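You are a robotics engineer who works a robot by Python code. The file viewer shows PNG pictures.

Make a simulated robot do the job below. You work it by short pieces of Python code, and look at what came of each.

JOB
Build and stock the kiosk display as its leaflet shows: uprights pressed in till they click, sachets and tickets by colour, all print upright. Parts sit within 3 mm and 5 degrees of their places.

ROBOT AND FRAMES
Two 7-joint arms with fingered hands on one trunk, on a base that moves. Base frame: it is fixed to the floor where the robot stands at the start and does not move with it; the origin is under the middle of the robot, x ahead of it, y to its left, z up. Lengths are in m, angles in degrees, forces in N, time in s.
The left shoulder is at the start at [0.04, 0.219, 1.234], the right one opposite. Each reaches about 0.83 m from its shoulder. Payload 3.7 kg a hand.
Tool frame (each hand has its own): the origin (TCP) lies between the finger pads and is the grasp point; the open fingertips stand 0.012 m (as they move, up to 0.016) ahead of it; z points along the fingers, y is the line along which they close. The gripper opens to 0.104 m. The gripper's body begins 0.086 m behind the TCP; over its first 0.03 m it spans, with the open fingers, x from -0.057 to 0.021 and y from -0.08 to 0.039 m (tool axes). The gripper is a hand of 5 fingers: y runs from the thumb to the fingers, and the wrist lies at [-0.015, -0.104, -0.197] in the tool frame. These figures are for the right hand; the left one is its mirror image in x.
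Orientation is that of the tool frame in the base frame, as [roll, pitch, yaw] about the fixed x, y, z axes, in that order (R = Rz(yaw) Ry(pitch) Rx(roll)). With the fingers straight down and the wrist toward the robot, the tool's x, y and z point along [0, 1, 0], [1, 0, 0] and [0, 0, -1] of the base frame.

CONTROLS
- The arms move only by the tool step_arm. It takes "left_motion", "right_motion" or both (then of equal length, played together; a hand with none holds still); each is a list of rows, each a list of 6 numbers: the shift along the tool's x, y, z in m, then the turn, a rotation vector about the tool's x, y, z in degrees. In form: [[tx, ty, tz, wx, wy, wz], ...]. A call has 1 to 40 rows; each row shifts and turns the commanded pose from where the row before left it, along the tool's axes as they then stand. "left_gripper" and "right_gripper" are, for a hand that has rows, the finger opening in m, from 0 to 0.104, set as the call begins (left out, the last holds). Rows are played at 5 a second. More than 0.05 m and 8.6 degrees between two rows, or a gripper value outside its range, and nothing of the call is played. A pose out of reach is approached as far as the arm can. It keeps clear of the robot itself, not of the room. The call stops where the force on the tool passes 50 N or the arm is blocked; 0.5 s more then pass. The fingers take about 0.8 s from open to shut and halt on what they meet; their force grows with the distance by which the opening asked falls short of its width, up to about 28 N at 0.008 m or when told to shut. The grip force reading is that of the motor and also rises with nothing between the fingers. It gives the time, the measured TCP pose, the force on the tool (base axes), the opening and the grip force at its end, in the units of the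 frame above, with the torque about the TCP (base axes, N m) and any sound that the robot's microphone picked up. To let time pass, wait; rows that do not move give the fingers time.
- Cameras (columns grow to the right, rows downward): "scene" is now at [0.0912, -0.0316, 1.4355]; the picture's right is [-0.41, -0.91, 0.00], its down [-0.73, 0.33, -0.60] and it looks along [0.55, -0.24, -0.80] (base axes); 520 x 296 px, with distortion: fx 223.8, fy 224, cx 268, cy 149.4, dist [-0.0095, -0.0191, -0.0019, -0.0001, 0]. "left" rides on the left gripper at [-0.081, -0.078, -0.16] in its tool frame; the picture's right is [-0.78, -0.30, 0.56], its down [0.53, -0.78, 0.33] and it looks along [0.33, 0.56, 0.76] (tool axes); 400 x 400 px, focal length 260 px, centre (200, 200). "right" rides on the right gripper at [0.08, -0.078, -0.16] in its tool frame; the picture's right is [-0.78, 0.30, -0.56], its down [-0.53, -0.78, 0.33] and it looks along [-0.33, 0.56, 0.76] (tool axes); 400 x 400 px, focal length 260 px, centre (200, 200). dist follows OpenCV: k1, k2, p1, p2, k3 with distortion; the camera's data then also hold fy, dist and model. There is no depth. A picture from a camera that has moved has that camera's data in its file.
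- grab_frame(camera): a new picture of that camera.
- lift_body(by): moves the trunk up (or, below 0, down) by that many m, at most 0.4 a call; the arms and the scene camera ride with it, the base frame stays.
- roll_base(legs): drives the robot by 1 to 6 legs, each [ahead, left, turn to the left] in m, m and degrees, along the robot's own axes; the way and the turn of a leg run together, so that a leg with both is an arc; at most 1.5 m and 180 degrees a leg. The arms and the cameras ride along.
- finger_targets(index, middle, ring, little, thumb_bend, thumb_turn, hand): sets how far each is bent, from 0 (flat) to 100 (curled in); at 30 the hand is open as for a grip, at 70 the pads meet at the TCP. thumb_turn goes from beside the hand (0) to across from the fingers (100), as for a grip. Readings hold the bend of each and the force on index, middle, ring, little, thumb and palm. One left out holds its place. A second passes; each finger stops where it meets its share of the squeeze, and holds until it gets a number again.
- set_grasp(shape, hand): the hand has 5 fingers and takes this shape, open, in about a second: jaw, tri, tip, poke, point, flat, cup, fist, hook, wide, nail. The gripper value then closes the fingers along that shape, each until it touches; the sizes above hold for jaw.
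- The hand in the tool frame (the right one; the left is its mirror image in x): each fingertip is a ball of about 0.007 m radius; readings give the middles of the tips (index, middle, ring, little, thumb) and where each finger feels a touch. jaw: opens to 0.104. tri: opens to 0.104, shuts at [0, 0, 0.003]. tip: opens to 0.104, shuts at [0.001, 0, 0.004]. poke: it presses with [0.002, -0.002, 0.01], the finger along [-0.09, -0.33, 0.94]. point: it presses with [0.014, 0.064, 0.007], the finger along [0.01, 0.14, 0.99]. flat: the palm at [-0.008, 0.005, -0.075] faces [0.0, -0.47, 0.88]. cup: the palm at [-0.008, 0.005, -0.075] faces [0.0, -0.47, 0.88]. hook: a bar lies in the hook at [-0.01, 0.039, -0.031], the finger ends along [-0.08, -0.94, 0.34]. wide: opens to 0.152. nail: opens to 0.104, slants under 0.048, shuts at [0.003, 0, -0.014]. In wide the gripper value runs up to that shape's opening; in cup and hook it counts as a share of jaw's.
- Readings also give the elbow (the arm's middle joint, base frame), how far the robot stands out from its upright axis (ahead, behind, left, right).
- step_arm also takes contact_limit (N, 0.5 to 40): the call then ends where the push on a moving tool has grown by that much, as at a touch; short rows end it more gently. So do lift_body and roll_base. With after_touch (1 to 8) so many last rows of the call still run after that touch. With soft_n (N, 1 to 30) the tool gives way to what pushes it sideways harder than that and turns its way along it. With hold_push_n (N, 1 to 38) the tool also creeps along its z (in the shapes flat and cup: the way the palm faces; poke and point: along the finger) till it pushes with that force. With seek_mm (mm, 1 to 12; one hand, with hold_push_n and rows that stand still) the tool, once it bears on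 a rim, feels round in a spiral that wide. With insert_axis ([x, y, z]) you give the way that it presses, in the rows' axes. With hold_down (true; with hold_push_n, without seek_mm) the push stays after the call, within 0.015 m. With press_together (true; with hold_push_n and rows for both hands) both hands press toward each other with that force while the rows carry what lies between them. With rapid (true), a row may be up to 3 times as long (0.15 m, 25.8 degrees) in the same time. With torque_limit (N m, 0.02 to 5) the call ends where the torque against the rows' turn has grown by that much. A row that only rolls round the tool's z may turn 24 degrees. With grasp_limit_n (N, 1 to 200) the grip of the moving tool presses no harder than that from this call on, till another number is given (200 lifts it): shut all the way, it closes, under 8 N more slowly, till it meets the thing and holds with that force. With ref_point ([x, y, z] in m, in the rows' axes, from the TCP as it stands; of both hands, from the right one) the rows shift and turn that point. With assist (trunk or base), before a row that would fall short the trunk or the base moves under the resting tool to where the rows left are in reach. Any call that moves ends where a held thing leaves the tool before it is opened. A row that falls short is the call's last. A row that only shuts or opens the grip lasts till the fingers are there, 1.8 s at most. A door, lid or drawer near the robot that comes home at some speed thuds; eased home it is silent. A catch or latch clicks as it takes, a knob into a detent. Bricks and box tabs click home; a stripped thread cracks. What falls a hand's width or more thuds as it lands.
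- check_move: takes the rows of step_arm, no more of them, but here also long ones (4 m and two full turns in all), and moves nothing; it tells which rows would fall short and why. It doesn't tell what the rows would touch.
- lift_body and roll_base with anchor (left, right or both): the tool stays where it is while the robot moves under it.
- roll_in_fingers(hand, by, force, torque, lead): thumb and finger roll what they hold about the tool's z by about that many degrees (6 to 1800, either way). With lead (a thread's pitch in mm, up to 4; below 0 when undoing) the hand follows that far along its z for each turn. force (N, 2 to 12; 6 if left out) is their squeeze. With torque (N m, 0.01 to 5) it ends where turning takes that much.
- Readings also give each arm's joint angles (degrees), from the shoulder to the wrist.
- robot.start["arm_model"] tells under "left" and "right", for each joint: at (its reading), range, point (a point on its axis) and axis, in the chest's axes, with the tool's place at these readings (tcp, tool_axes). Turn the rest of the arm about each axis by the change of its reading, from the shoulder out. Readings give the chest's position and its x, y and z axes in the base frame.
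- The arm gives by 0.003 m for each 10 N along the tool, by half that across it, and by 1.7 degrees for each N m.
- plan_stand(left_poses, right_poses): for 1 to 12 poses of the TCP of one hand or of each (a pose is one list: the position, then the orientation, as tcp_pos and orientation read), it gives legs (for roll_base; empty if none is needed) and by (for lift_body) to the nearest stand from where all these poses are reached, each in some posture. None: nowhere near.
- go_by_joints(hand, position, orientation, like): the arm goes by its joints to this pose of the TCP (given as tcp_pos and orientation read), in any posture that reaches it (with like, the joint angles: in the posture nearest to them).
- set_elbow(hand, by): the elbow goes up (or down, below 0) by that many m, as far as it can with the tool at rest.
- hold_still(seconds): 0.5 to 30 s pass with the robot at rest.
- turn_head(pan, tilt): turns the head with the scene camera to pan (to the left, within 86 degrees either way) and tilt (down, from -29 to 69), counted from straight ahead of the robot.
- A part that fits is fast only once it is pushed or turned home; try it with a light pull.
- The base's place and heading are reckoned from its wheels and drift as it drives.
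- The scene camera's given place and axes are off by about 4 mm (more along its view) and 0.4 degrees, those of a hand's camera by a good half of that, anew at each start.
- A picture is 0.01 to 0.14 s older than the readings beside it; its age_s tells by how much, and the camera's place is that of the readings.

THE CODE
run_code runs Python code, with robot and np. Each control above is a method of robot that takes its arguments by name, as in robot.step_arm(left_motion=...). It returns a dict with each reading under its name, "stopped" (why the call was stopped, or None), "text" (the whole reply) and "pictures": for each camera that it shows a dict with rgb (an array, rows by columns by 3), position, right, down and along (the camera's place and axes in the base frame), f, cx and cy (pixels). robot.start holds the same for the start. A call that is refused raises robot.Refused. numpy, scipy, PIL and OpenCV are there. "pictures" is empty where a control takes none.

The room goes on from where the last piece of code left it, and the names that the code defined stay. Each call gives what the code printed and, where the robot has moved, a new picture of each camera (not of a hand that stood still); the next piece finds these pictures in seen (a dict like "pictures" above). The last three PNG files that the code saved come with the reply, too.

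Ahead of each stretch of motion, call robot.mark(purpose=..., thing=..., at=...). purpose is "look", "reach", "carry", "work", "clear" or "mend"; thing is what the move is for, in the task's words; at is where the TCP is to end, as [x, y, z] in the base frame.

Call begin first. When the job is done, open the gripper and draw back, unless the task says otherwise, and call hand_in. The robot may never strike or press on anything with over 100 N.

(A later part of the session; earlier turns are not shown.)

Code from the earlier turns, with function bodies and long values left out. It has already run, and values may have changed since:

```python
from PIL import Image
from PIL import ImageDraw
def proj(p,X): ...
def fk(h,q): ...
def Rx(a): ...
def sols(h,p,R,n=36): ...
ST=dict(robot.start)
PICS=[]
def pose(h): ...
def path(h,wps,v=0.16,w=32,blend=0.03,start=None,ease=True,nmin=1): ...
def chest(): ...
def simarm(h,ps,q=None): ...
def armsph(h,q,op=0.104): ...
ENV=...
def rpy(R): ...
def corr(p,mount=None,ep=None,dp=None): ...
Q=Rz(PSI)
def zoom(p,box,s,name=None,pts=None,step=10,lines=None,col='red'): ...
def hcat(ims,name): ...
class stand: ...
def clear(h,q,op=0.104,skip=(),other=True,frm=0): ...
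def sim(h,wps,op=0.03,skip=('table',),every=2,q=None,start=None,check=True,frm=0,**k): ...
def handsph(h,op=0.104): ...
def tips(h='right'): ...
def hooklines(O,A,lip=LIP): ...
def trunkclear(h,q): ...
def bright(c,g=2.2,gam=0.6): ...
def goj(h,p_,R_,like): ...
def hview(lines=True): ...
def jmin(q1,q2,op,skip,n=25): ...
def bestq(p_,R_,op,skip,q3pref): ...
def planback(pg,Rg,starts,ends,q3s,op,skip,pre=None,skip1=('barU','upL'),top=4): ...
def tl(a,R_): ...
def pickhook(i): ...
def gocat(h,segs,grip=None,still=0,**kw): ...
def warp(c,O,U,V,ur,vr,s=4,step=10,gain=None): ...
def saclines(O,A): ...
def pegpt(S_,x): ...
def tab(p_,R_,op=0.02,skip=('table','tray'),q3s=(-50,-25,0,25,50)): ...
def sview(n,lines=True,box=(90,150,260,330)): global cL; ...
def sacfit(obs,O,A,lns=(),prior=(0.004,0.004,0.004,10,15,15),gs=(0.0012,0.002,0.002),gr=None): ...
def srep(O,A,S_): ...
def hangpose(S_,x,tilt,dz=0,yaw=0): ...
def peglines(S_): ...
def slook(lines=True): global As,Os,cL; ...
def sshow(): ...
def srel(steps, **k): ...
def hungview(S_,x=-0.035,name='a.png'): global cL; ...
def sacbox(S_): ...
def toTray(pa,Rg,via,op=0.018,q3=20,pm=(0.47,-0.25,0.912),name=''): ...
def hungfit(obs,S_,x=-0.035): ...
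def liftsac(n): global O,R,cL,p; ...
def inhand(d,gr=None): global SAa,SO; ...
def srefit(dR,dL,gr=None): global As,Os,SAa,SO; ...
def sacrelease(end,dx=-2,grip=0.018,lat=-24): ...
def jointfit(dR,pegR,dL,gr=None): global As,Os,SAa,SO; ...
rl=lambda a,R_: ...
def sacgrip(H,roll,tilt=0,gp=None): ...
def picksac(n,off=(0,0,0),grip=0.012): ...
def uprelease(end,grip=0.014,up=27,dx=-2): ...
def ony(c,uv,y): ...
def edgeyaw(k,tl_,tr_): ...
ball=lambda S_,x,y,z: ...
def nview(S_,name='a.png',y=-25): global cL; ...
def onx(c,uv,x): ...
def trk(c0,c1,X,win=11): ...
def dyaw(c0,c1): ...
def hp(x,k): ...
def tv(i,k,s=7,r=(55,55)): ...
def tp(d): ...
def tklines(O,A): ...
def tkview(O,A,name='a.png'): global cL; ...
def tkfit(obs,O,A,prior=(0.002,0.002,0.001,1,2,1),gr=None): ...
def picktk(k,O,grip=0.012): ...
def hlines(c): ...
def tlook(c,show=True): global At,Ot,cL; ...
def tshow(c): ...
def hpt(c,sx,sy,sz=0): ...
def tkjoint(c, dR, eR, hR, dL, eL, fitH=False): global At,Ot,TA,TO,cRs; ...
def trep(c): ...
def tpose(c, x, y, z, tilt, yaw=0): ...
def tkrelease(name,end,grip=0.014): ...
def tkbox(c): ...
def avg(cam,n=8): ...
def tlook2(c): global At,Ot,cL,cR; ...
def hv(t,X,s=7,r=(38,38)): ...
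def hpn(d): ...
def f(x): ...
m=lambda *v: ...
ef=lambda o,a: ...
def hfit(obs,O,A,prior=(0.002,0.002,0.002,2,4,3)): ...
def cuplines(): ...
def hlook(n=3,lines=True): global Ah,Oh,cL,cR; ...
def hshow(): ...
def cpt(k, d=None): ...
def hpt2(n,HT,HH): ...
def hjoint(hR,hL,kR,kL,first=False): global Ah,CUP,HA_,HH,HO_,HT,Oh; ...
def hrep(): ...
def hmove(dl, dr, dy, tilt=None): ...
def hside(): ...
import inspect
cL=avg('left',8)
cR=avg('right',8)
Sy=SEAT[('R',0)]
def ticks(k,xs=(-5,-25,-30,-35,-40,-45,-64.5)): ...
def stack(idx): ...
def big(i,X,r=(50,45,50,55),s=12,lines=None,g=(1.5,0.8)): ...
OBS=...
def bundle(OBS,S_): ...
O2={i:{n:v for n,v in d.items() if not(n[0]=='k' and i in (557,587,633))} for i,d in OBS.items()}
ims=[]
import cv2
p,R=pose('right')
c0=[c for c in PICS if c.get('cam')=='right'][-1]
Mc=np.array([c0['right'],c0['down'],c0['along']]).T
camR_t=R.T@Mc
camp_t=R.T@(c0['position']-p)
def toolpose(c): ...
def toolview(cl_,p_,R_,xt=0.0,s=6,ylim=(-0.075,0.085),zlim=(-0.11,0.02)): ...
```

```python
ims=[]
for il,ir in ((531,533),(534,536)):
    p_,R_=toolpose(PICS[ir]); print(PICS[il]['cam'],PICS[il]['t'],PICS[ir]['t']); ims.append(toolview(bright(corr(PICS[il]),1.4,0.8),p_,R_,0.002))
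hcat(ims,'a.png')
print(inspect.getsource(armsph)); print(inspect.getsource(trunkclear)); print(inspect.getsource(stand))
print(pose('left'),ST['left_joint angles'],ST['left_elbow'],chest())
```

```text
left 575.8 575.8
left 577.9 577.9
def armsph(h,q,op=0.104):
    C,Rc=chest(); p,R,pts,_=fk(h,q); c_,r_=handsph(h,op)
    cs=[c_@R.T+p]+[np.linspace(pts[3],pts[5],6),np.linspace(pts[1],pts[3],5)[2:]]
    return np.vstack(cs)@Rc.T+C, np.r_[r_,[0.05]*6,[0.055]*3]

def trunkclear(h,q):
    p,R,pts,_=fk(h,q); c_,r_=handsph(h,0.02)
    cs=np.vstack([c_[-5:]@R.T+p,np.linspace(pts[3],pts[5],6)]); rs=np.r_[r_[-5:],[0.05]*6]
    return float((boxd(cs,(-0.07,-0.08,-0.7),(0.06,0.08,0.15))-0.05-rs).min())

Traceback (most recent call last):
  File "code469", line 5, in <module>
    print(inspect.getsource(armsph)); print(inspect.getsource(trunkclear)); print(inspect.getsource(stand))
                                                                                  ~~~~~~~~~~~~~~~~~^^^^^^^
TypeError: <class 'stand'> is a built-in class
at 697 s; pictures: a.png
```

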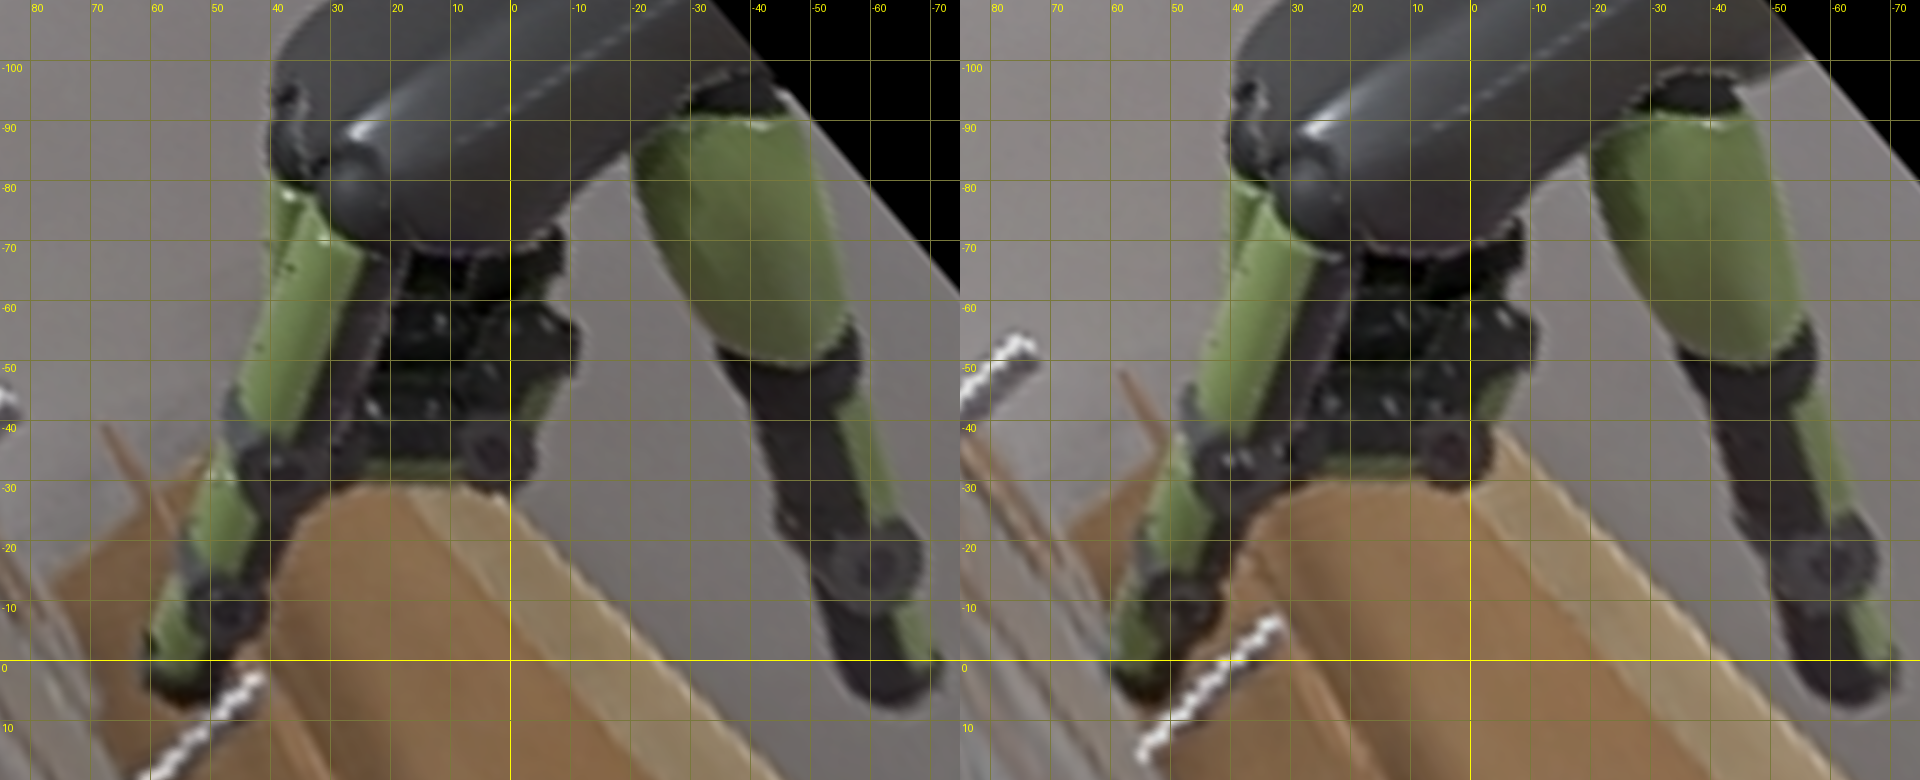

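```python
print(pose('left'),ST['left_joint angles'],ST['left_elbow'],chest())
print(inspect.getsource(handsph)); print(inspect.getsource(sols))
ENV['header']=(np.array([0.585,-0.18,1.06]),np.array([0.60,0.06,1.12]))
IT=np.array([0.0005,0.057,0.003])
def sideR(al,phi):
    # finger (al degrees from z_tool toward y_tool) points left, pitched down by phi
    f=Rx(-phi)@np.array([0,1.,0]); n=np.array([1.,0,0]); a=np.radians(al)
    z=f*np.cos(a)-n*np.sin(a); y=f*np.sin(a)+n*np.cos(a); return Q@np.array([np.cross(y,z),y,z]).T
def sideP(R_,x,y,z): return ball(Sy,x,y,z)-R_@IT
sk=('table','upR','barL','barU','pegR0','sacR0','sacR1','sacM0','pegR1','pegM0')
for phi in (0,15,25,35):
    R_=sideR(22,phi); p_=sideP(R_,-23,4,-32); print('phi',phi,p_.round(3),np.round(rpy(R_)),'wrist',(p_+R_@[-0.015,-0.104,-0.197]).round(3))
    C_,Rc=chest(); so=sols('right',Rc.T@(p_-C_),Rc.T@R_,36)
    for q,m,E,W_ in so[::2]:
        if m>0: print('    ',np.round(q).astype(int),int(m),(Rc@E+C_).round(2),clear('right',q,0.104,sk,other=False),round(trunkclear('right',q),2))
```

```text
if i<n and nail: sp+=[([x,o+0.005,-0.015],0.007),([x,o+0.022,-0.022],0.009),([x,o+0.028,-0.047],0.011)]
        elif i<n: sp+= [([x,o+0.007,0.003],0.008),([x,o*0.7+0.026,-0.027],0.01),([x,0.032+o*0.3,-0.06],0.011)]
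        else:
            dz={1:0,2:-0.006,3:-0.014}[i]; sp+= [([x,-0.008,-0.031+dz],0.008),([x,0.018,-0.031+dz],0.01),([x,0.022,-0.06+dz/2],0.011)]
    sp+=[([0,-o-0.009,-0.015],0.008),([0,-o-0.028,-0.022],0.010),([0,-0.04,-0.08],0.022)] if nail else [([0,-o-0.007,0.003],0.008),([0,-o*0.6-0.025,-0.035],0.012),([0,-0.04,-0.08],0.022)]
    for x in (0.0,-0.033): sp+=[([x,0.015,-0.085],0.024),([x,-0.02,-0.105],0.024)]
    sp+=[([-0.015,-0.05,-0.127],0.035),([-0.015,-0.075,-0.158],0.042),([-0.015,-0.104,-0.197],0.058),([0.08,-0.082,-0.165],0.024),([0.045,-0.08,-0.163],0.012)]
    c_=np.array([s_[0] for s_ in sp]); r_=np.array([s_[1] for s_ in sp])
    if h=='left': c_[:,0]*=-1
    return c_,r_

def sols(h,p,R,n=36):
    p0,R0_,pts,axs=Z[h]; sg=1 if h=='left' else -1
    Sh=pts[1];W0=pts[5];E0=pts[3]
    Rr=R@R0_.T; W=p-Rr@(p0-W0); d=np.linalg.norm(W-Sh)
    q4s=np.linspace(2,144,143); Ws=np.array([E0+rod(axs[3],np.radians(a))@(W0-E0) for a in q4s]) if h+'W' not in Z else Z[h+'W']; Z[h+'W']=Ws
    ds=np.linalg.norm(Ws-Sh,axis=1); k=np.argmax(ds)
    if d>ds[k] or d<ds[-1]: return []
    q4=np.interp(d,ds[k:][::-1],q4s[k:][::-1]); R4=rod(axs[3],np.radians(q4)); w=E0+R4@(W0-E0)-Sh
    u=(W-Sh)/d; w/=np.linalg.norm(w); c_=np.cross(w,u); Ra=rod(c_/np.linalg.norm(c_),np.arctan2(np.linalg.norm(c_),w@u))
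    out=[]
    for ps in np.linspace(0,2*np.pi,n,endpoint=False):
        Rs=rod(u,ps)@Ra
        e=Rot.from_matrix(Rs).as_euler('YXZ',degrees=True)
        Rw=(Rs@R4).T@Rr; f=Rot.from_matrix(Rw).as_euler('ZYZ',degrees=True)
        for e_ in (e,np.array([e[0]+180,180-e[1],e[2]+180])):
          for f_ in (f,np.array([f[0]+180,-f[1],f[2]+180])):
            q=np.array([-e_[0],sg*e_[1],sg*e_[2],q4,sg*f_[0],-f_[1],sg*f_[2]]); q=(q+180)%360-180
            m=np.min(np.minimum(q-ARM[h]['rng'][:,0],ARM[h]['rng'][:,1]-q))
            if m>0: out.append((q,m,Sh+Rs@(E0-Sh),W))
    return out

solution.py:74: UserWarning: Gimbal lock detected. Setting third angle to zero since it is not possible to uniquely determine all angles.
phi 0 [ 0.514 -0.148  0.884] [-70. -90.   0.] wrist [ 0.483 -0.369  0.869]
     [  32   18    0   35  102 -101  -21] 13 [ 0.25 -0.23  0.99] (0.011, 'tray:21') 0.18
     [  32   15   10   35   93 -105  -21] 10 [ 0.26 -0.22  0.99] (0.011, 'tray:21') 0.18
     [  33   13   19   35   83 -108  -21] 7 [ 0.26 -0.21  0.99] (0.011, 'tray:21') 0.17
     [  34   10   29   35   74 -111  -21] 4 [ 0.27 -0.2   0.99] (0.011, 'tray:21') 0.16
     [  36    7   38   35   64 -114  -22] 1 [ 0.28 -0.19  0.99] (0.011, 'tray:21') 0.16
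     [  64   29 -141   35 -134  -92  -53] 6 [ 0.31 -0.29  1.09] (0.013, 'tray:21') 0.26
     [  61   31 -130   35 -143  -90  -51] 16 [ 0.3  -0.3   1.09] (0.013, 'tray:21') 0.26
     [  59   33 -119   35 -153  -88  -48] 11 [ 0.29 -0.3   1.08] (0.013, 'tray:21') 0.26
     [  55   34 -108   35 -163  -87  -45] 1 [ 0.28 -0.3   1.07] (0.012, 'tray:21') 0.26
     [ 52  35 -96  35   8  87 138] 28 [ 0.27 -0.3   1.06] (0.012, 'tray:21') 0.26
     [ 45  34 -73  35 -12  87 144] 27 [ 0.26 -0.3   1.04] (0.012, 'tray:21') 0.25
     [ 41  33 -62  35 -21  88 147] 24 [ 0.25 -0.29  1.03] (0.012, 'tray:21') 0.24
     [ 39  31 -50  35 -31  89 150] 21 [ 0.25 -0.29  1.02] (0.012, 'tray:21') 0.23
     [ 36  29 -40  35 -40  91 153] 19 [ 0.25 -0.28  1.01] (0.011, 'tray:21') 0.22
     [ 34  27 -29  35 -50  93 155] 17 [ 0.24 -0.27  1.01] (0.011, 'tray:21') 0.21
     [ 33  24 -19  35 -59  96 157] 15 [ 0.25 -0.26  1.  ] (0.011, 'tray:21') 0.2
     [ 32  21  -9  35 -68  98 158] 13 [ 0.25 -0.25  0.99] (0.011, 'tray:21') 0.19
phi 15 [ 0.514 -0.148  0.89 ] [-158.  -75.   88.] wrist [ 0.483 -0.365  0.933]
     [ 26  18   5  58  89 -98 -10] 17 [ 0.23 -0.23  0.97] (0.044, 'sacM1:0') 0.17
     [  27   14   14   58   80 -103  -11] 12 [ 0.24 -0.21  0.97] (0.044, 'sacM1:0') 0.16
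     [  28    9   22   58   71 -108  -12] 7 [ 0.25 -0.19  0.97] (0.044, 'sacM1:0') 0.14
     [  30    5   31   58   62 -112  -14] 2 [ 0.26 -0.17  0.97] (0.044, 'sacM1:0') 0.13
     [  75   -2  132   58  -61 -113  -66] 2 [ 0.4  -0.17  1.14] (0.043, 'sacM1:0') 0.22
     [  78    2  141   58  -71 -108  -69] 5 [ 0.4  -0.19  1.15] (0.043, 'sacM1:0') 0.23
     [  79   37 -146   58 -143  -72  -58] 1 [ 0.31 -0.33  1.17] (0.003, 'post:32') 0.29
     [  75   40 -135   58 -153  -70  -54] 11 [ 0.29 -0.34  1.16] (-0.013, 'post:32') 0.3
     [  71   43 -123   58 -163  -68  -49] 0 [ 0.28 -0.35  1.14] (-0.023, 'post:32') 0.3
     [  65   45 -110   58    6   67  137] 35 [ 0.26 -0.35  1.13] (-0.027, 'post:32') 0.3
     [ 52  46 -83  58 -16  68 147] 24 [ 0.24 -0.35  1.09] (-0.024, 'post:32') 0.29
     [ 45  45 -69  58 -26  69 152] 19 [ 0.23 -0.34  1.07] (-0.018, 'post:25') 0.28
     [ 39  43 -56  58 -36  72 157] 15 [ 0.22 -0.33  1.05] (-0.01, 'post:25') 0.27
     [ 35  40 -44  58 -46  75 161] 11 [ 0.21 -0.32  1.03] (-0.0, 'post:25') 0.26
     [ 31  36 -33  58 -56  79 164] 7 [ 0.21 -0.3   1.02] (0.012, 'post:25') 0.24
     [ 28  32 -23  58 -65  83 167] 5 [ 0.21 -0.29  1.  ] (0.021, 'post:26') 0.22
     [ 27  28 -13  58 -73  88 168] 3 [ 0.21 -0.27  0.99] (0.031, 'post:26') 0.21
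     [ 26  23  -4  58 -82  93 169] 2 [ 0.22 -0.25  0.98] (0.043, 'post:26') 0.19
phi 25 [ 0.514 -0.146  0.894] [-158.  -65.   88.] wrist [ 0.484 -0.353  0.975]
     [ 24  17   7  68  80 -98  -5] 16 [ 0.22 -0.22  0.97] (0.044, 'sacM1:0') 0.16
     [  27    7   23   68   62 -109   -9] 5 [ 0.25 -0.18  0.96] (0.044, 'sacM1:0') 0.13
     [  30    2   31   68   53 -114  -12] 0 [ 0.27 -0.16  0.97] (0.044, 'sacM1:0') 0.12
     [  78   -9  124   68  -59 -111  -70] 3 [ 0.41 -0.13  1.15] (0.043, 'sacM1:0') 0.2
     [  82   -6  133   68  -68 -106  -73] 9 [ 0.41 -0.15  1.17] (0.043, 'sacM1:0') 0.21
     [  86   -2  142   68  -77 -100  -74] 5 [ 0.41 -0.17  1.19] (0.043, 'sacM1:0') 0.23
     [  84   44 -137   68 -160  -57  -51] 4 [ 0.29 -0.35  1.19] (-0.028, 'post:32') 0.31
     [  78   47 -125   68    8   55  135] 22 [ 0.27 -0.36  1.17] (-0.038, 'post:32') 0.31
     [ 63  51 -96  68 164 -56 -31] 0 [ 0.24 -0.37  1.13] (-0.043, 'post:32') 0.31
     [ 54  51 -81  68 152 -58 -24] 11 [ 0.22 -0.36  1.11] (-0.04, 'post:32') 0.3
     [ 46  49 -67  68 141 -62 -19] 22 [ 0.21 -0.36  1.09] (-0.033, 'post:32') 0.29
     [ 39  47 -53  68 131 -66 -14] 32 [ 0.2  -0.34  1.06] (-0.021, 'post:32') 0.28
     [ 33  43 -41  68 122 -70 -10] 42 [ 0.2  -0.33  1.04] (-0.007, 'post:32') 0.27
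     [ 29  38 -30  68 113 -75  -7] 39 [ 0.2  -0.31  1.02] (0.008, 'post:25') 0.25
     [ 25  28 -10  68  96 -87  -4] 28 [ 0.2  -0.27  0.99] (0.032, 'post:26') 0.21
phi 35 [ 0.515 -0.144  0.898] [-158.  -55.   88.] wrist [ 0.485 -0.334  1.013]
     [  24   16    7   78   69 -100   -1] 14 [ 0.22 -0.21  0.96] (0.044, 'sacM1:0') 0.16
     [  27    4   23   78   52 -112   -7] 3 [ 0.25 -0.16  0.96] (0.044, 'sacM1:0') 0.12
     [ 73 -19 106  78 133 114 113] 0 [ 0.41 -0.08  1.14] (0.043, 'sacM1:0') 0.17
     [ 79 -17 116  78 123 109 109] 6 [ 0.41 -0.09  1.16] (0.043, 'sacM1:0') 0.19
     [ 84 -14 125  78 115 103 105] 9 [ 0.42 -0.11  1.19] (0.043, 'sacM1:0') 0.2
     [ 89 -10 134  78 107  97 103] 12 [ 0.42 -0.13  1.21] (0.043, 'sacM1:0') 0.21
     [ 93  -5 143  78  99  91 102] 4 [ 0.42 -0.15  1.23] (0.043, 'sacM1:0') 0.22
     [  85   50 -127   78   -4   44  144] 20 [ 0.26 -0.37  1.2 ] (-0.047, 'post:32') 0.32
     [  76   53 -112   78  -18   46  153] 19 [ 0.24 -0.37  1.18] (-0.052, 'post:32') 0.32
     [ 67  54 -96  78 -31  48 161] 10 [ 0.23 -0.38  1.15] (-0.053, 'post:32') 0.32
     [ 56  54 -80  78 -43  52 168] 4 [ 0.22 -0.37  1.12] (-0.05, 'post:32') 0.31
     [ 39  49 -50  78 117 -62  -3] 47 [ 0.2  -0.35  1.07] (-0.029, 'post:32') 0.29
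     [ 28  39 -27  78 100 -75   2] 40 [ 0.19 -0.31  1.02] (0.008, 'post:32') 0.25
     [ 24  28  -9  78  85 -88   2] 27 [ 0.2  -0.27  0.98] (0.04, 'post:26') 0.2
at 697 s; pictures: none, as the robot has not moved
```

```python
Rs_=sideR(22,25); fdir=Rx(-25)@np.array([0,1.,0])
p,R=pose('right'); q0=np.array(ST['right_joint angles'])
def qat(p_,R_,q3):
    C_,Rc=chest(); so=[s_ for s_ in sols('right',Rc.T@(p_-C_),Rc.T@R_,144) if s_[0][5]<0 and abs(s_[0][1])<80 and 0<s_[0][4]<130]
    return min(so,key=lambda s_:abs(s_[0][2]-q3))[0]
for pre in ((-90,-70,10),(-90,-70,40),(-110,-60,30)):
    pp=sideP(Rs_,*pre); q2=qat(pp,Rs_,2); print('pre',pre,pp.round(3),q2.round(),clear('right',q2,0.104,('table',)))
    print('  direct',jmin(q0,q2,0.104,('table',)))
    for d in ((-80,0,0),(-110,-20,-10),(-130,-30,-20),(-150,-40,-40)):
        o=simarm('right',path('right',[(p+Q@np.array(d)/1e3,R)])); q1=o[-1][0]
        print('  ',d,q1.round(),o[-1][2].round(2),min(clear('right',x[0],0.104,('table',)) for x in o[3:]),jmin(q1,q2,0.104,('table',)))
```

```text
pre (-90, -70, 10) [ 0.445 -0.218  0.936] [ 16.  37.   2.  77. 102. -96.  -2.] (-0.024, 'post:26')
  direct ((-0.031, 'header:15', np.float64(0.42)), 0.197)
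   (-80, 0, 0) [  86.   29.  -64.  129.   52. -114.   72.] [ 0.35 -0.3   1.22] (0.027, 'header:0') ((-0.024, 'post:26', np.float64(1.0)), 0.121)
   (-110, -20, -10) [  85.   35.  -64.  137.   55. -114.   75.] [ 0.33 -0.32  1.22] (0.022, 'header:0') ((-0.024, 'post:26', np.float64(1.0)), 0.098)
   (-130, -30, -20) [  85.   38.  -64.  142.   56. -114.   77.] [ 0.32 -0.33  1.22] (0.004, 'post:32') ((-0.024, 'post:26', np.float64(1.0)), 0.083)
   (-150, -40, -40) [  81.   41.  -65.  143.   54. -114.   79.] [ 0.3  -0.34  1.2 ] (-0.014, 'post:32') ((-0.024, 'post:26', np.float64(1.0)), 0.088)
pre (-90, -70, 40) [ 0.445 -0.218  0.966] [ 17.  40.   1.  81. 105. -95.   2.] (-0.031, 'post:26')
  direct ((-0.031, 'post:26', np.float64(1.0)), 0.197)
   (-80, 0, 0) [  86.   29.  -64.  129.   52. -114.   72.] [ 0.35 -0.3   1.22] (0.027, 'header:0') ((-0.031, 'post:26', np.float64(1.0)), 0.121)
   (-110, -20, -10) [  85.   35.  -64.  137.   55. -114.   75.] [ 0.33 -0.32  1.22] (0.022, 'header:0') ((-0.031, 'post:26', np.float64(1.0)), 0.098)
   (-130, -30, -20) [  85.   38.  -64.  142.   56. -114.   77.] [ 0.32 -0.33  1.22] (0.004, 'post:32') ((-0.031, 'post:26', np.float64(1.0)), 0.083)
   (-150, -40, -40) [  81.   41.  -65.  143.   54. -114.   79.] [ 0.3  -0.34  1.2 ] (-0.014, 'post:32') ((-0.031, 'post:26', np.float64(1.0)), 0.088)
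pre (-110, -60, 30) [ 0.425 -0.207  0.956] [ 11.  41.   3.  86. 106. -93.   2.] (-0.044, 'post:27')
  direct ((-0.044, 'post:27', np.float64(1.0)), 0.197)
   (-80, 0, 0) [  86.   29.  -64.  129.   52. -114.   72.] [ 0.35 -0.3   1.22] (0.027, 'header:0') ((-0.044, 'post:27', np.float64(1.0)), 0.121)
   (-110, -20, -10) [  85.   35.  -64.  137.   55. -114.   75.] [ 0.33 -0.32  1.22] (0.022, 'header:0') ((-0.044, 'post:27', np.float64(1.0)), 0.098)
   (-130, -30, -20) [  85.   38.  -64.  142.   56. -114.   77.] [ 0.32 -0.33  1.22] (0.004, 'post:32') ((-0.044, 'post:27', np.float64(1.0)), 0.083)
   (-150, -40, -40) [  81.   41.  -65.  143.   54. -114.   79.] [ 0.3  -0.34  1.2 ] (-0.014, 'post:32') ((-0.044, 'post:27', np.float64(1.0)), 0.088)
at 697 s; pictures: none, as the robot has not moved
```

```python
import time,warnings; warnings.simplefilter('ignore')
def jm(q1,q2,op=0.104,skip=('table',),n=16,u0=0):
    return min(clear('right',q1+(q2-q1)*u,op,skip,other=False)+(round(float(u),2),) for u in np.linspace(u0,1,n))
Q1={}
for d in ((-70,0,0),(-90,20,0),(-100,40,-10),(-90,0,-20)):
    for tilt in (0,20):
        R1=tl(tilt,R); o=simarm('right',path('right',[(p+Q@np.array(d)/1e3,R1)])); Q1[d+(tilt,)]=o[-1][0]; print(d,tilt,o[-1][0].round(),round(o[-1][1],4),min(clear('right',x[0],0.104,('table',),other=False) for x in o[2:]))
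res=[]; t0=time.time()
for tipp in ((-70,-55,0),(-85,-50,0),(-100,-40,0),(-110,-20,0),(-85,-60,20)):
  for al in (-20,0,15):
    for phi in (25,40,55):
        R_=sideR(al,phi); pp=sideP(R_,*tipp)
        C_,Rc=chest(); so=[s_ for s_ in sols('right',Rc.T@(pp-C_),Rc.T@R_,36) if s_[0][5]<0 and abs(s_[0][1])<80 and 0<s_[0][4]<130 and s_[1]>4]
        if not so: continue
        q2=min(so,key=lambda s_:abs(s_[0][2]-8))[0]; c2=clear('right',q2,0.104,('table',),other=False)
        if c2[0]<0.012: continue
        b=max((jm(q1,q2,n=10),k) for k,q1 in Q1.items() if k in ((-90,20,0,20),(-70,0,0,0)))
        res.append((b,tipp,al,phi,q2.round(),c2))
for r_ in sorted(res,key=lambda r_:-r_[0][0][0])[:14]: print(r_)
print(time.time()-t0)
```

```text
(-70, 0, 0) 0 [  86.   29.  -64.  127.   51. -113.   70.] 0.0001 (0.027, 'header:0')
(-70, 0, 0) 20 [  83.   32.  -73.  140.   27. -111.   78.] 0.0 (0.036, 'post:32')
(-90, 20, 0) 0 [  90.   27.  -68.  130.   55. -114.   78.] 0.0001 (0.027, 'header:0')
(-90, 20, 0) 20 [  91.   29.  -81.  143.   33. -114.   88.] 0.0001 (0.037, 'header:0')
(-100, 40, -10) 0 [  92.   23.  -72.  131.   56. -114.   84.] 0.0001 (0.022, 'header:0')
(-100, 40, -10) 20 [  99.   24.  -89.  143.   37. -114.   99.] 0.0001 (0.032, 'header:0')
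(-90, 0, -20) 0 [  83.   30.  -66.  132.   50. -114.   74.] 0.0001 (0.013, 'header:0')
(-90, 0, -20) 20 [  81.   33.  -76.  143.   24. -114.   80.] 0.0122 (0.027, 'header:0')
(((0.012, 'pegL1:0', 0.78), (-90, 20, 0, 20)), (-100, -40, 0), -20, 25, array([-25.,  34.,   6., 113., 104., -34.,  -6.]), (0.034, 'post:21'))
(((0.012, 'pegL1:1', 0.67), (-90, 20, 0, 20)), (-110, -20, 0), -20, 40, array([-28.,  32.,   6., 123.,  75., -34.,   7.]), (0.038, 'pegR0:0'))
(((0.01, 'sacL1:0', 0.78), (-90, 20, 0, 20)), (-110, -20, 0), -20, 55, array([-26.,  23.,   9., 130.,  55., -46.,   8.]), (0.037, 'pegR0:0'))
(((0.006, 'pegL1:0', 0.78), (-90, 20, 0, 20)), (-110, -20, 0), -20, 25, array([-26.,  25.,  10., 116.,  94., -41.,  -3.]), (0.038, 'pegR0:0'))
(((0.003, 'pegM1:1', 0.78), (-90, 20, 0, 20)), (-100, -40, 0), -20, 40, array([-25.,  34.,   7., 120.,  80., -35.,   5.]), (0.041, 'pegR0:0'))
(((0.003, 'pegM1:1', 0.78), (-90, 20, 0, 20)), (-110, -20, 0), 0, 55, array([-11.,  36.,   6., 125.,  65., -69.,  18.]), (0.037, 'pegR0:0'))
(((0.002, 'pegM1:1', 0.78), (-90, 20, 0, 20)), (-85, -60, 20), -20, 25, array([-22.,  36.,   8., 112., 103., -37.,  -2.]), (0.013, 'post:21'))
(((0.001, 'pegM1:1', 0.67), (-90, 20, 0, 20)), (-100, -40, 0), 0, 55, array([ -9.,  37.,   7., 122.,  68., -69.,  15.]), (0.04, 'pegR0:0'))
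(((-0.0, 'sacM1:1', 0.78), (-90, 20, 0, 20)), (-85, -50, 0), -20, 25, array([-20.,  27.,  10., 110.,  97., -43.,  -3.]), (0.023, 'post:21'))
(((-0.0, 'pegL1:0', 0.56), (-90, 20, 0, 20)), (-110, -20, 0), 0, 40, array([-13.,  38.,   8., 116.,  84., -62.,  10.]), (0.022, 'post:21'))
(((0.0, 'pegM1:0', 0.67), (-70, 0, 0, 0)), (-110, -20, 0), 15, 55, array([  5.,  30.,   6., 117.,  67., -95.,  16.]), (0.037, 'pegR0:0'))
(((-0.005, 'pegM1:1', 0.78), (-90, 20, 0, 20)), (-85, -50, 0), -20, 40, array([-22.,  35.,   6., 117.,  81., -36.,   5.]), (0.038, 'sacR0:0'))
(((-0.005, 'sacM1:0', 0.67), (-70, 0, 0, 0)), (-100, -40, 0), -20, 55, array([-25.,  33.,   7., 127.,  57., -39.,  13.]), (0.04, 'pegR0:0'))
(((-0.005, 'sacM1:1', 0.78), (-70, 0, 0, 0)), (-85, -60, 20), -20, 40, array([-22.,  36.,  10., 119.,  81., -39.,   7.]), (0.029, 'post:21'))
1.81585693359375
at 697 s; pictures: none, as the robot has not moved
```

```python
res=[]; t0=time.time()
for d in ((-100,10,0),(-110,0,10)):
    for tilt in (0,15):
        R1=tl(tilt,R); o=simarm('right',path('right',[(p+Q@np.array(d)/1e3,R1)])); Q1[d+(tilt,)]=o[-1][0]; print(d,tilt,o[-1][0].round(),round(o[-1][1],4),min(clear('right',x[0],0.104,('table',),other=False) for x in o[2:]))
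for tipp in ((-120,-20,0),(-140,-10,0),(-140,10,20),(-130,-30,-20),(-150,0,-20)):
  for al in (-35,-20,-5):
    for phi in (25,40,55):
      for q3 in (-10,8):
        R_=sideR(al,phi); pp=sideP(R_,*tipp)
        C_,Rc=chest(); so=[s_ for s_ in sols('right',Rc.T@(pp-C_),Rc.T@R_,36) if s_[0][5]<0 and abs(s_[0][1])<80 and 0<s_[0][4]<130 and s_[1]>4]
        if not so: continue
        q2=min(so,key=lambda s_:abs(s_[0][2]-q3))[0]; c2=clear('right',q2,0.104,('table',),other=False)
        if c2[0]<0.02: continue
        b=max((jm(Q1[k],q2,n=12),k) for k in ((-90,20,0,20),(-100,10,0,15),(-100,10,0,0)))
        res.append((b,tipp,al,phi,q2.round(),c2,round(trunkclear('right',q2),2)))
for r_ in sorted(res,key=lambda r_:-r_[0][0][0])[:16]: print(r_)
print(time.time()-t0)
```

```text
(-100, 10, 0) 0 [  90.   29.  -68.  132.   57. -114.   78.] 0.0001 (0.027, 'header:0')
(-100, 10, 0) 15 [  91.   30.  -76.  142.   40. -114.   86.] 0.0001 (0.035, 'header:0')
(-110, 0, 10) 0 [  92.   31.  -67.  134.   60. -114.   79.] 0.0001 (0.032, 'header:0')
(-110, 0, 10) 15 [  93.   33.  -74.  143.   44. -114.   86.] 0.0105 (0.034, 'post:32')
(((0.044, 'pegL1:0', 0.82), (-100, 10, 0, 15)), (-150, 0, -20), -35, 25, array([-40.,  20.,   1., 119., 118., -19., -39.]), (0.073, 'pegR0:0'), 0.11)
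(((0.042, 'header:0', 0.09), (-90, 20, 0, 20)), (-150, 0, -20), -35, 40, array([-40.,  28.,  -4., 123., 107.,  -6., -39.]), (0.073, 'pegR0:0'), 0.09)
(((0.041, 'pegM1:0', 0.91), (-90, 20, 0, 20)), (-140, -10, 0), -35, 25, array([-39.,  29.,  -2., 122., 126., -11., -40.]), (0.065, 'pegR0:0'), 0.12)
(((0.041, 'header:0', 0.09), (-90, 20, 0, 20)), (-140, 10, 20), -35, 25, array([-39.,  28.,  -4., 127., 101.,  -8., -17.]), (0.071, 'pegR0:0'), 0.11)
(((0.036, 'header:0', 0.09), (-90, 20, 0, 20)), (-140, 10, 20), -20, 25, array([-34.,  31.,   6., 126.,  93., -31.,   1.]), (0.071, 'pegR0:0'), 0.16)
(((0.036, 'pegL1:1', 0.73), (-100, 10, 0, 15)), (-150, 0, -20), -20, 25, array([-34.,  23.,   9., 118.,  99., -39., -13.]), (0.073, 'pegR0:0'), 0.16)
(((0.035, 'header:0', 0.09), (-90, 20, 0, 20)), (-140, -10, 0), -20, 25, array([-34.,  32.,   7., 120., 103., -32.,  -9.]), (0.065, 'pegR0:0'), 0.18)
(((0.035, 'pegM1:0', 0.91), (-90, 20, 0, 20)), (-140, 10, 20), -35, 25, array([-39.,  11.,   6., 127.,  88., -26., -12.]), (0.071, 'pegR0:0'), 0.1)
(((0.033, 'pegL1:1', 0.82), (-90, 20, 0, 20)), (-150, 0, -20), -35, 25, array([-39.,  11.,   6., 119., 105., -27., -30.]), (0.073, 'pegR0:0'), 0.1)
(((0.031, 'post:32', 0.36), (-90, 20, 0, 20)), (-140, 10, 20), -5, 25, array([-25.,  35.,  10., 120.,  98., -51.,   5.]), (0.036, 'post:21'), 0.21)
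(((0.028, 'post:32', 0.36), (-90, 20, 0, 20)), (-150, 0, -20), -20, 25, array([-36.,  39.,  -1., 118., 119., -22., -24.]), (0.06, 'post:32'), 0.16)
(((0.027, 'pegM1:0', 0.91), (-90, 20, 0, 20)), (-120, -20, 0), -35, 25, array([-34.,  29.,  -2., 120., 117., -11., -30.]), (0.047, 'pegR0:0'), 0.14)
(((0.027, 'pegL1:0', 0.82), (-90, 20, 0, 20)), (-140, -10, 0), -35, 25, array([-38.,  12.,   8., 122.,  98., -28., -20.]), (0.065, 'pegR0:0'), 0.11)
(((0.027, 'pegL1:0', 0.73), (-100, 10, 0, 15)), (-140, 10, 20), -20, 40, array([-34.,  31.,   7., 132.,  67., -34.,  14.]), (0.07, 'pegR0:0'), 0.13)
(((0.027, 'pegL1:0', 0.27), (-90, 20, 0, 20)), (-150, 0, -20), -5, 25, array([-27.,  35.,   8., 113., 103., -50.,  -6.]), (0.027, 'post:21'), 0.21)
(((0.026, 'post:32', 0.36), (-90, 20, 0, 20)), (-140, -10, 0), -20, 25, array([-35.,  40.,   2., 120., 113., -23., -15.]), (0.055, 'post:32'), 0.18)
6.75006628036499
at 697 s; pictures: none, as the robot has not moved
```

```python
Rm=sideR(-20,25); pm=sideP(Rm,-140,10,20); qm=qat(pm,Rm,6); print(pm.round(3),qm.round())
def W_(al,x,y,z,phi=25): R_=sideR(al,phi); return (sideP(R_,x,y,z),R_)
leg=[W_(-8,-100,-35,8),W_(8,-60,-52,-2),W_(20,-34,-54,-5)]
qe,st=sim('right',leg,op=0.104,q=qm,start=(pm,Rm),every=1,v=0.1,w=25)
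qe2,st2=sim('right',[W_(22,-23,-45,-9),W_(22,-23,4,-32)],op=0.104,q=qe,start=st,skip=sk,every=3,v=0.05)
print(jmin(Q1[(-90,20,0,20)],qm,0.104,('table',)))
```

```text
[ 0.396 -0.099  0.929] [-34.  31.   6. 126.  93. -31.   1.]
   [ 0.396 -0.099  0.929] [-34  31   6 126  93 -30   1] e0.000 E [-0.07 -0.23  1.  ] (0.07, 'pegR0:0')
   [ 0.398 -0.102  0.929] [-34  32   6 125  94 -31   1] e0.000 E [-0.06 -0.23  1.  ] (0.068, 'pegR0:0')
   [ 0.404 -0.111  0.928] [-31  34   6 123  96 -34   1] e0.000 E [-0.05 -0.24  1.  ] (0.061, 'pegR0:0')
   [ 0.413 -0.126  0.926] [-27  36   7 119 100 -38   1] e0.000 E [-0.03 -0.26  1.  ] (0.043, 'post:21')
   [ 0.424 -0.142  0.924] [-22  39   6 114 103 -43   0] e0.000 E [-0.01 -0.27  1.  ] (0.019, 'post:21')
   [ 0.434 -0.156  0.922] [-16  41   4 108 106 -48  -1] e0.000 E [ 0.01 -0.29  1.  ] (0.001, 'post:21')
   [ 0.446 -0.167  0.921] [-10  43   1 102 108 -54  -1] e0.000 E [ 0.04 -0.3   1.  ] (-0.007, 'post:28')
   [ 0.457 -0.177  0.92 ] [ -2  44  -3  96 110 -60  -2] e0.000 E [ 0.07 -0.31  1.  ] (-0.02, 'post:28')
   [ 0.469 -0.186  0.919] [  6  44  -7  89 111 -66  -3] e0.000 E [ 0.1  -0.32  1.01] (-0.027, 'post:27')
   [ 0.481 -0.193  0.919] [ 14  43 -11  81 111 -73  -4] e0.000 E [ 0.13 -0.32  1.01] (-0.027, 'post:27')
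   [ 0.492 -0.198  0.92 ] [ 21  42 -15  74 111 -79  -5] e0.000 E [ 0.16 -0.32  1.02] (-0.026, 'post:26')
   [ 0.498 -0.201  0.921] [ 25  41 -17  69 110 -82  -6] e0.000 E [ 0.18 -0.32  1.02] (-0.026, 'post:26')
   [ 0.501 -0.202  0.921] [ 27  40 -18  68 110 -84  -7] e0.000 E [ 0.18 -0.32  1.02] (-0.023, 'post:26')
   [ 0.501 -0.202  0.921] [ 27  40 -18  68 110 -84  -7] e0.000 E [ 0.18 -0.32  1.02] (-0.023, 'post:26')
   [ 0.512 -0.194  0.917] [ 30  38 -20  64 108 -85  -7] e0.000 E [ 0.2  -0.31  1.02] (-0.006, 'post:26')
   [ 0.514 -0.169  0.905] [ 29  36 -21  66 107 -82  -6] e0.000 E [ 0.2  -0.3   1.01] (0.006, 'post:26')
   [ 0.514 -0.148  0.895] [ 27  35 -22  68 106 -80  -6] e0.000 E [ 0.2  -0.3   1.01] (0.016, 'post:26')
   [ 0.514 -0.146  0.894] [ 27  35 -22  68 106 -80  -6] e0.000 E [ 0.2  -0.3   1.01] (0.017, 'post:26')
((0.034, 'header:0', np.float64(0.08)), 0.055)
at 697 s; pictures: none, as the robot has not moved
```

```python
def mins(q,start,wps,skip=('table',),**k):
    o=simarm('right',path('right',wps,start=start,**k),q); return o[-1][0],min(clear('right',x[0],0.104,skip,other=False) for x in o),max(x[1] for x in o),min(trunkclear('right',x[0]) for x in o)
for tipp,al in (((-140,10,20),-20),((-140,0,10),-25),((-150,0,-10),-25)):
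  Rm=sideR(al,25); pm=sideP(Rm,*tipp)
  for q3 in (6,14,22):
    qm=qat(pm,Rm,q3)
    for leg in ([W_(-10,-85,-30,8),W_(5,-52,-48,-2),W_(18,-30,-50,-7)],):
        a=mins(qm,(pm,Rm),leg,skip=('table','sacR0','sacR1','upR','barL')); b=mins(a[0],leg[-1],[W_(22,-23,-45,-9),W_(22,-23,4,-32)],skip=sk)
        print(tipp,al,qm.round(),jmin(Q1[(-90,20,0,20)],qm,0.104,('table',)),'\n     leg',a[0].round(),a[1:],'ins',b[0].round(),b[1])
Rm=sideR(-20,25); pm=sideP(Rm,-140,10,20); qm=qat(pm,Rm,6)
for pre in ((15,-55,-58,0),(10,-55,-55,0),(15,-45,-58,0),(18,-40,-58,-3)):
    pp,Rp=W_(*pre)
    for q3 in (8,16):
        q2=qat(pp,Rp,q3); b=mins(q2,(pp,Rp),[W_(22,-23,-46,-9),W_(22,-23,4,-32)],skip=sk); print(pre,q2.round(),jmin(qm,q2,0.104,('table',)),b[0].round(),b[1],b[2])
```

```text
(-140, 10, 20) -20 [-34.  31.   6. 126.  93. -31.   1.] ((0.034, 'header:0', np.float64(0.08)), 0.055) 
     leg [ 25.  40. -17.  70. 109. -81.  -6.] ((-0.025, 'post:27'), np.float64(5.626658554514945e-05), 0.15901019797348678) ins [ 27.  35. -22.  68. 106. -80.  -6.] (-0.021, 'post:26')
(-140, 10, 20) -20 [-32.  16.  14. 126.  86. -47.   0.] ((0.03, 'pegL1:0', np.float64(0.83)), 0.055) 
     leg [ 24.  34.  -8.  70. 101. -87.  -5.] ((-0.013, 'post:27'), np.float64(4.3921963435929073e-05), 0.13401378117270468) ins [ 25.  29. -12.  68.  98. -85.  -4.] (-0.008, 'post:26')
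(-140, 10, 20) -20 [-27.   2.  22. 126.  81. -63.  -2.] ((0.02, 'pegM1:1', np.float64(0.88)), 0.055) 
     leg [ 23.  27.   3.  70.  90. -95.  -4.] ((0.004, 'post:27'), np.float64(3.283945090091472e-05), 0.057850832772890964) ins [ 24.  23.  -1.  68.  87. -93.  -4.] (0.01, 'post:26')
(-140, 0, 10) -25 [-36.  26.   6. 124.  96. -28.  -7.] ((0.034, 'pegL1:1', np.float64(0.79)), 0.055) 
     leg [ 25.  40. -17.  70. 110. -81.  -6.] ((-0.025, 'post:27'), np.float64(9.842501984457629e-05), 0.15023005853287533) ins [ 27.  35. -22.  68. 106. -80.  -6.] (-0.022, 'post:26')
(-140, 0, 10) -25 [-34.  13.  13. 124.  89. -42.  -6.] ((0.024, 'pegL1:0', np.float64(0.83)), 0.055) 
     leg [ 24.  35.  -9.  70. 102. -86.  -5.] ((-0.014, 'post:27'), np.float64(7.179124071084084e-05), 0.12135409185049643) ins [ 25.  30. -13.  68.  99. -85.  -5.] (-0.01, 'post:26')
(-140, 0, 10) -25 [-29.  -1.  22. 124.  83. -58.  -7.] ((0.016, 'pegM1:1', np.float64(0.88)), 0.045) 
     leg [ 23.  28.   2.  70.  91. -94.  -4.] ((0.002, 'post:27'), np.float64(5.3918622193575654e-05), 0.04526340966954423) ins [ 24.  23.  -2.  68.  88. -92.  -4.] (0.009, 'post:26')
(-150, 0, -10) -25 [-37.  24.   7. 121. 102. -30. -16.] ((0.036, 'header:0', np.float64(0.04)), 0.055) 
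     leg [ 25.  41. -18.  70. 110. -80.  -6.] ((-0.026, 'post:27'), np.float64(7.32706662609539e-05), 0.14584440178846061) ins [ 27.  35. -23.  68. 107. -79.  -6.] (-0.023, 'post:26')
(-150, 0, -10) -25 [-35.  11.  14. 121.  93. -43. -13.] ((0.025, 'pegL1:1', np.float64(0.79)), 0.055) 
     leg [ 24.  35.  -8.  70. 102. -86.  -5.] ((-0.014, 'post:27'), np.float64(8.529000598935236e-05), 0.11246194443257694) ins [ 25.  30. -13.  68.  98. -85.  -5.] (-0.01, 'post:26')
(-150, 0, -10) -25 [-31.  -1.  22. 121.  86. -57. -13.] ((0.016, 'pegL1:0', np.float64(0.83)), 0.048) 
     leg [ 23.  29.   1.  70.  92. -93.  -4.] ((0.001, 'post:27'), np.float64(7.079852768642828e-05), 0.04795226170474154) ins [ 24.  24.  -4.  68.  89. -91.  -4.] (0.007, 'post:26')
(15, -55, -58, 0) [ 16.  29.   8.  78.  92. -93.  -1.] ((-0.007, 'post:27', np.float64(0.92)), 0.159) [ 24.  23.  -2.  68.  87. -93.  -4.] (-0.003, 'post:27') 3.501365680014366e-05
(15, -55, -58, 0) [  17.   23.   15.   78.   85. -100.   -2.] ((0.002, 'post:27', np.float64(0.88)), 0.159) [ 24.  18.   6.  68.  80. -98.  -5.] (0.008, 'post:27') 3.4457268413124056e-05
(10, -55, -55, 0) [ 11.  29.   9.  84.  94. -86.  -0.] ((-0.009, 'post:27', np.float64(1.0)), 0.159) [ 24.  24.  -4.  68.  90. -91.  -4.] (-0.009, 'post:27') 3.23386580536802e-05
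(10, -55, -55, 0) [ 12.  23.  16.  84.  87. -93.  -0.] ((0.002, 'post:28', np.float64(0.75)), 0.159) [ 24.  20.   3.  68.  83. -96.  -4.] (0.003, 'post:27') 3.183466394748615e-05
(15, -45, -58, 0) [ 18.  27.   9.  76.  90. -94.  -2.] ((-0.002, 'post:27', np.float64(0.88)), 0.159) [ 24.  22.   0.  68.  86. -94.  -4.] (0.007, 'post:27') 3.4349403102203675e-05
(15, -45, -58, 0) [  20.   21.   16.   76.   82. -101.   -2.] ((0.004, 'post:28', np.float64(0.62)), 0.159) [ 25.  17.   8.  68.  78. -99.  -5.] (0.017, 'post:27') 3.379667397613925e-05
(18, -40, -58, -3) [ 22.  26.   8.  71.  88. -98.  -4.] ((0.002, 'post:27', np.float64(0.79)), 0.159) [ 24.  20.   2.  68.  84. -95.  -4.] (0.01, 'post:26') 5.061583926995482e-05
(18, -40, -58, -3) [  24.   20.   16.   71.   80. -104.   -4.] ((0.005, 'post:28', np.float64(0.58)), 0.159) [  25.   15.   10.   68.   76. -101.   -5.] (0.025, 'post:26') 4.979429088643524e-05
at 697 s; pictures: none, as the robot has not moved
```

```python
sk2=('table','sacR0','upR','barL','sacR1','pegR0','sacM0')
for phi in (25,32,38):
  tz=lambda y: -33+(4-y)*np.tan(np.radians(phi))
  for tipp,al,q3 in (((-150,-10,10),-25,20),((-150,-20,10),-30,16),((-160,-10,0),-30,24),((-150,-30,10),-35,20)):
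    pm,Rm=W_(al,*tipp,phi); qm=qat(pm,Rm,q3)
    leg=[W_(-25,-85,-42,tz(-42),phi),W_(-18,-45,-54,tz(-50),phi),W_(-8,-27,-47,tz(-45),phi)]
    ins=[W_(8,-20,-30,tz(-30),phi),W_(16,-20,-12,tz(-12),phi),W_(22,-22,4,-33,phi)]
    a=mins(qm,(pm,Rm),leg,skip=sk2); b=mins(a[0],leg[-1],ins,skip=sk)
    print(phi,tipp,al,qm.round(),jmin(Q1[(-90,20,0,20)],qm,0.104,('table',)),'\n     leg',a[0].round(),a[1],round(a[3],3),'ins',b[0].round(),b[1],round(b[2],4))
```

```text
25 (-150, -10, 10) -25 [-33.   6.  21. 124.  88. -52.  -8.] ((0.026, 'pegL1:0', np.float64(0.83)), 0.055) 
     leg [  1.  22.  11.  94.  89. -66.  -0.] (0.023, 'post:28') 0.083 ins [ 25.  26.  -6.  68.  92. -89.  -4.] (0.02, 'post:27') 0.0001
25 (-150, -20, 10) -30 [-37.  11.  16. 124.  94. -39. -13.] ((0.029, 'pegL1:0', np.float64(0.83)), 0.055) 
     leg [ -0.  30.   4.  94.  96. -58.  -1.] (0.016, 'post:28') 0.113 ins [ 25.  30. -14.  68.  99. -85.  -5.] (0.009, 'post:27') 0.0001
25 (-160, -10, 0) -30 [-34.  -4.  23. 123.  89. -54. -16.] ((0.024, 'pegL1:0', np.float64(0.83)), 0.035) 
     leg [  1.  19.  14.  94.  86. -69.  -0.] (0.024, 'post:21') 0.038 ins [ 24.  24.  -3.  68.  89. -92.  -4.] (0.025, 'post:27') 0.0001
25 (-150, -30, 10) -35 [-35.   0.  21. 123.  92. -45. -17.] ((0.019, 'pegM1:0', np.float64(0.88)), 0.055) 
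     leg [  0.  24.   9.  94.  90. -64.  -0.] (0.021, 'post:28') 0.059 ins [ 25.  27.  -8.  68.  94. -88.  -4.] (0.017, 'post:27') 0.0001
32 (-150, -10, 10) -25 [-33.   7.  19. 127.  82. -50.  -8.] ((0.024, 'pegL1:0', np.float64(0.79)), 0.055) 
     leg [  0.  24.  10. 100.  82. -65.   3.] (0.028, 'post:28') 0.092 ins [ 24.  27.  -8.  75.  87. -88.   0.] (0.023, 'post:27') 0.0001
32 (-150, -20, 10) -30 [-37.  11.  16. 126.  87. -39. -13.] ((0.028, 'pegL1:0', np.float64(0.79)), 0.055) 
     leg [ -0.  30.   5. 100.  87. -59.   4.] (0.022, 'post:28') 0.111 ins [ 25.  31. -13.  75.  92. -84.   0.] (0.014, 'post:27') 0.0001
32 (-160, -10, 0) -30 [-34.  -6.  25. 125.  83. -56. -19.] ((0.024, 'pegL1:0', np.float64(0.83)), 0.023) 
     leg [  2.  17.  16. 100.  77. -73.   2.] (0.03, 'post:21') 0.025 ins [ 24.  22.  -1.  75.  81. -93.  -0.] (0.034, 'post:27') 0.0001
32 (-150, -30, 10) -35 [-36.   0.  21. 125.  87. -44. -19.] ((0.018, 'pegM1:0', np.float64(0.88)), 0.055) 
     leg [  0.  24.  10. 100.  82. -65.   3.] (0.027, 'post:28') 0.058 ins [ 24.  27.  -8.  75.  87. -88.   0.] (0.023, 'post:27') 0.0001
38 (-150, -10, 10) -25 [-33.   5.  20. 129.  76. -52.  -9.] ((0.023, 'pegL1:0', np.float64(0.79)), 0.055) 
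     leg [  1.  22.  12. 104.  74. -69.   5.] (0.036, 'post:21') 0.078 ins [ 24.  25.  -6.  80.  79. -90.   4.] (0.032, 'post:27') 0.0001
38 (-150, -20, 10) -30 [-37.  10.  16. 128.  81. -39. -13.] ((0.025, 'pegL1:0', np.float64(0.79)), 0.055) 
     leg [  0.  29.   6. 104.  79. -61.   8.] (0.03, 'post:28') 0.108 ins [ 25.  30. -13.  80.  85. -85.   4.] (0.021, 'post:27') 0.0001
38 (-160, -10, 0) -30 [-34.  -7.  24. 128.  79. -55. -21.] ((0.025, 'pegL1:0', np.float64(0.83)), 0.02) 
     leg [  3.  17.  16. 104.  71. -75.   4.] (0.037, 'post:21') 0.023 ins [ 24.  22.  -1.  80.  74. -94.   3.] (0.042, 'post:27') 0.0001
38 (-150, -30, 10) -35 [-36.  -0.  21. 127.  83. -44. -21.] ((0.016, 'pegM1:0', np.float64(0.88)), 0.054) 
     leg [  1.  24.  10. 104.  75. -67.   6.] (0.035, 'post:28') 0.057 ins [ 24.  27.  -7.  80.  80. -89.   4.] (0.03, 'post:27') 0.0001
at 697 s; pictures: none, as the robot has not moved
```

```python
PHI=32; tz=lambda y: -33+(4-y)*np.tan(np.radians(PHI))
pm,Rm=W_(-25,-150,-10,10,PHI); qm=qat(pm,Rm,20); print(pm.round(3),qm.round())
for d,tilt in (((-60,0,0),0),((-70,5,0),10),((-85,10,0),10),((-85,10,0),0),((-80,15,0),18)):
    R1=tl(tilt,R); o=simarm('right',path('right',[(p+Q@np.array(d)/1e3,R1)])); print(d,tilt,o[-1][0].round(),round(o[-1][1],4),min(clear('right',x[0],0.02,('table',)) for x in o[2:]),jmin(o[-1][0],qm,0.02,('table',)))
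q1=o[-1][0]
C_,Rc=chest()
for u in np.linspace(0,1,11):
    qq=q1+(qm-q1)*u; f_=fk('right',qq); print(round(u,1),(Rc@f_[0]+C_).round(3),(Rc@f_[2][3]+C_).round(2),clear('right',qq,0.02,('table',)),round(trunkclear('right',qq),3))
```

```text
[ 0.387 -0.116  0.915] [-33.   7.  19. 127.  82. -50.  -8.]
(-60, 0, 0) 0 [  86.   29.  -65.  125.   51. -111.   69.] 0.0 (0.022, 'header:0') ((0.023, 'pegM1:11', np.float64(0.71)), 0.09)
(-70, 5, 0) 10 [  85.   30.  -68.  134.   40. -112.   75.] 0.0 (0.022, 'header:0') ((0.032, 'pegM1:11', np.float64(0.71)), 0.091)
(-85, 10, 0) 10 [  86.   29.  -69.  137.   42. -114.   78.] 0.0001 (0.021, 'header:0') ((0.036, 'pegM1:11', np.float64(0.75)), 0.086)
(-85, 10, 0) 0 [  88.   28.  -66.  129.   54. -114.   75.] 0.0001 (0.021, 'header:0') ((0.032, 'pegM1:11', np.float64(0.75)), 0.09)
(-80, 15, 0) 18 [  86.   29.  -74.  140.   32. -114.   81.] 0.0001 (0.022, 'header:0') ((0.037, 'pegM1:11', np.float64(0.75)), 0.07)
0.0 [ 0.509 -0.038  1.15 ] [ 0.35 -0.29  1.22] (0.056, 'post:32') 0.07
0.1 [0.494 0.003 1.113] [ 0.35 -0.28  1.16] (0.062, 'header:1') 0.081
0.2 [0.477 0.038 1.088] [ 0.34 -0.27  1.1 ] (0.067, 'post:32') 0.095
0.3 [0.461 0.065 1.075] [ 0.31 -0.25  1.05] (0.072, 'post:32') 0.112
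0.4 [0.451 0.08  1.068] [ 0.27 -0.24  1.01] (0.076, 'pegL1:10') 0.119
0.5 [0.447 0.083 1.063] [ 0.23 -0.22  0.97] (0.064, 'pegL1:10') 0.128
0.6 [0.448 0.07  1.053] [ 0.18 -0.2   0.94] (0.049, 'pegL1:10') 0.123
0.7 [0.45  0.042 1.034] [ 0.12 -0.17  0.93] (0.042, 'pegM1:11') 0.103
0.8 [0.445 0.    1.004] [ 0.06 -0.15  0.92] (0.049, 'pegM1:11') 0.096
0.9 [ 0.427 -0.053  0.962] [-0.   -0.13  0.94] (0.072, 'pegM1:1') 0.094
1.0 [ 0.387 -0.115  0.915] [-0.06 -0.11  0.96] (0.089, 'post:21') 0.092
at 697 s; pictures: none, as the robot has not moved
```

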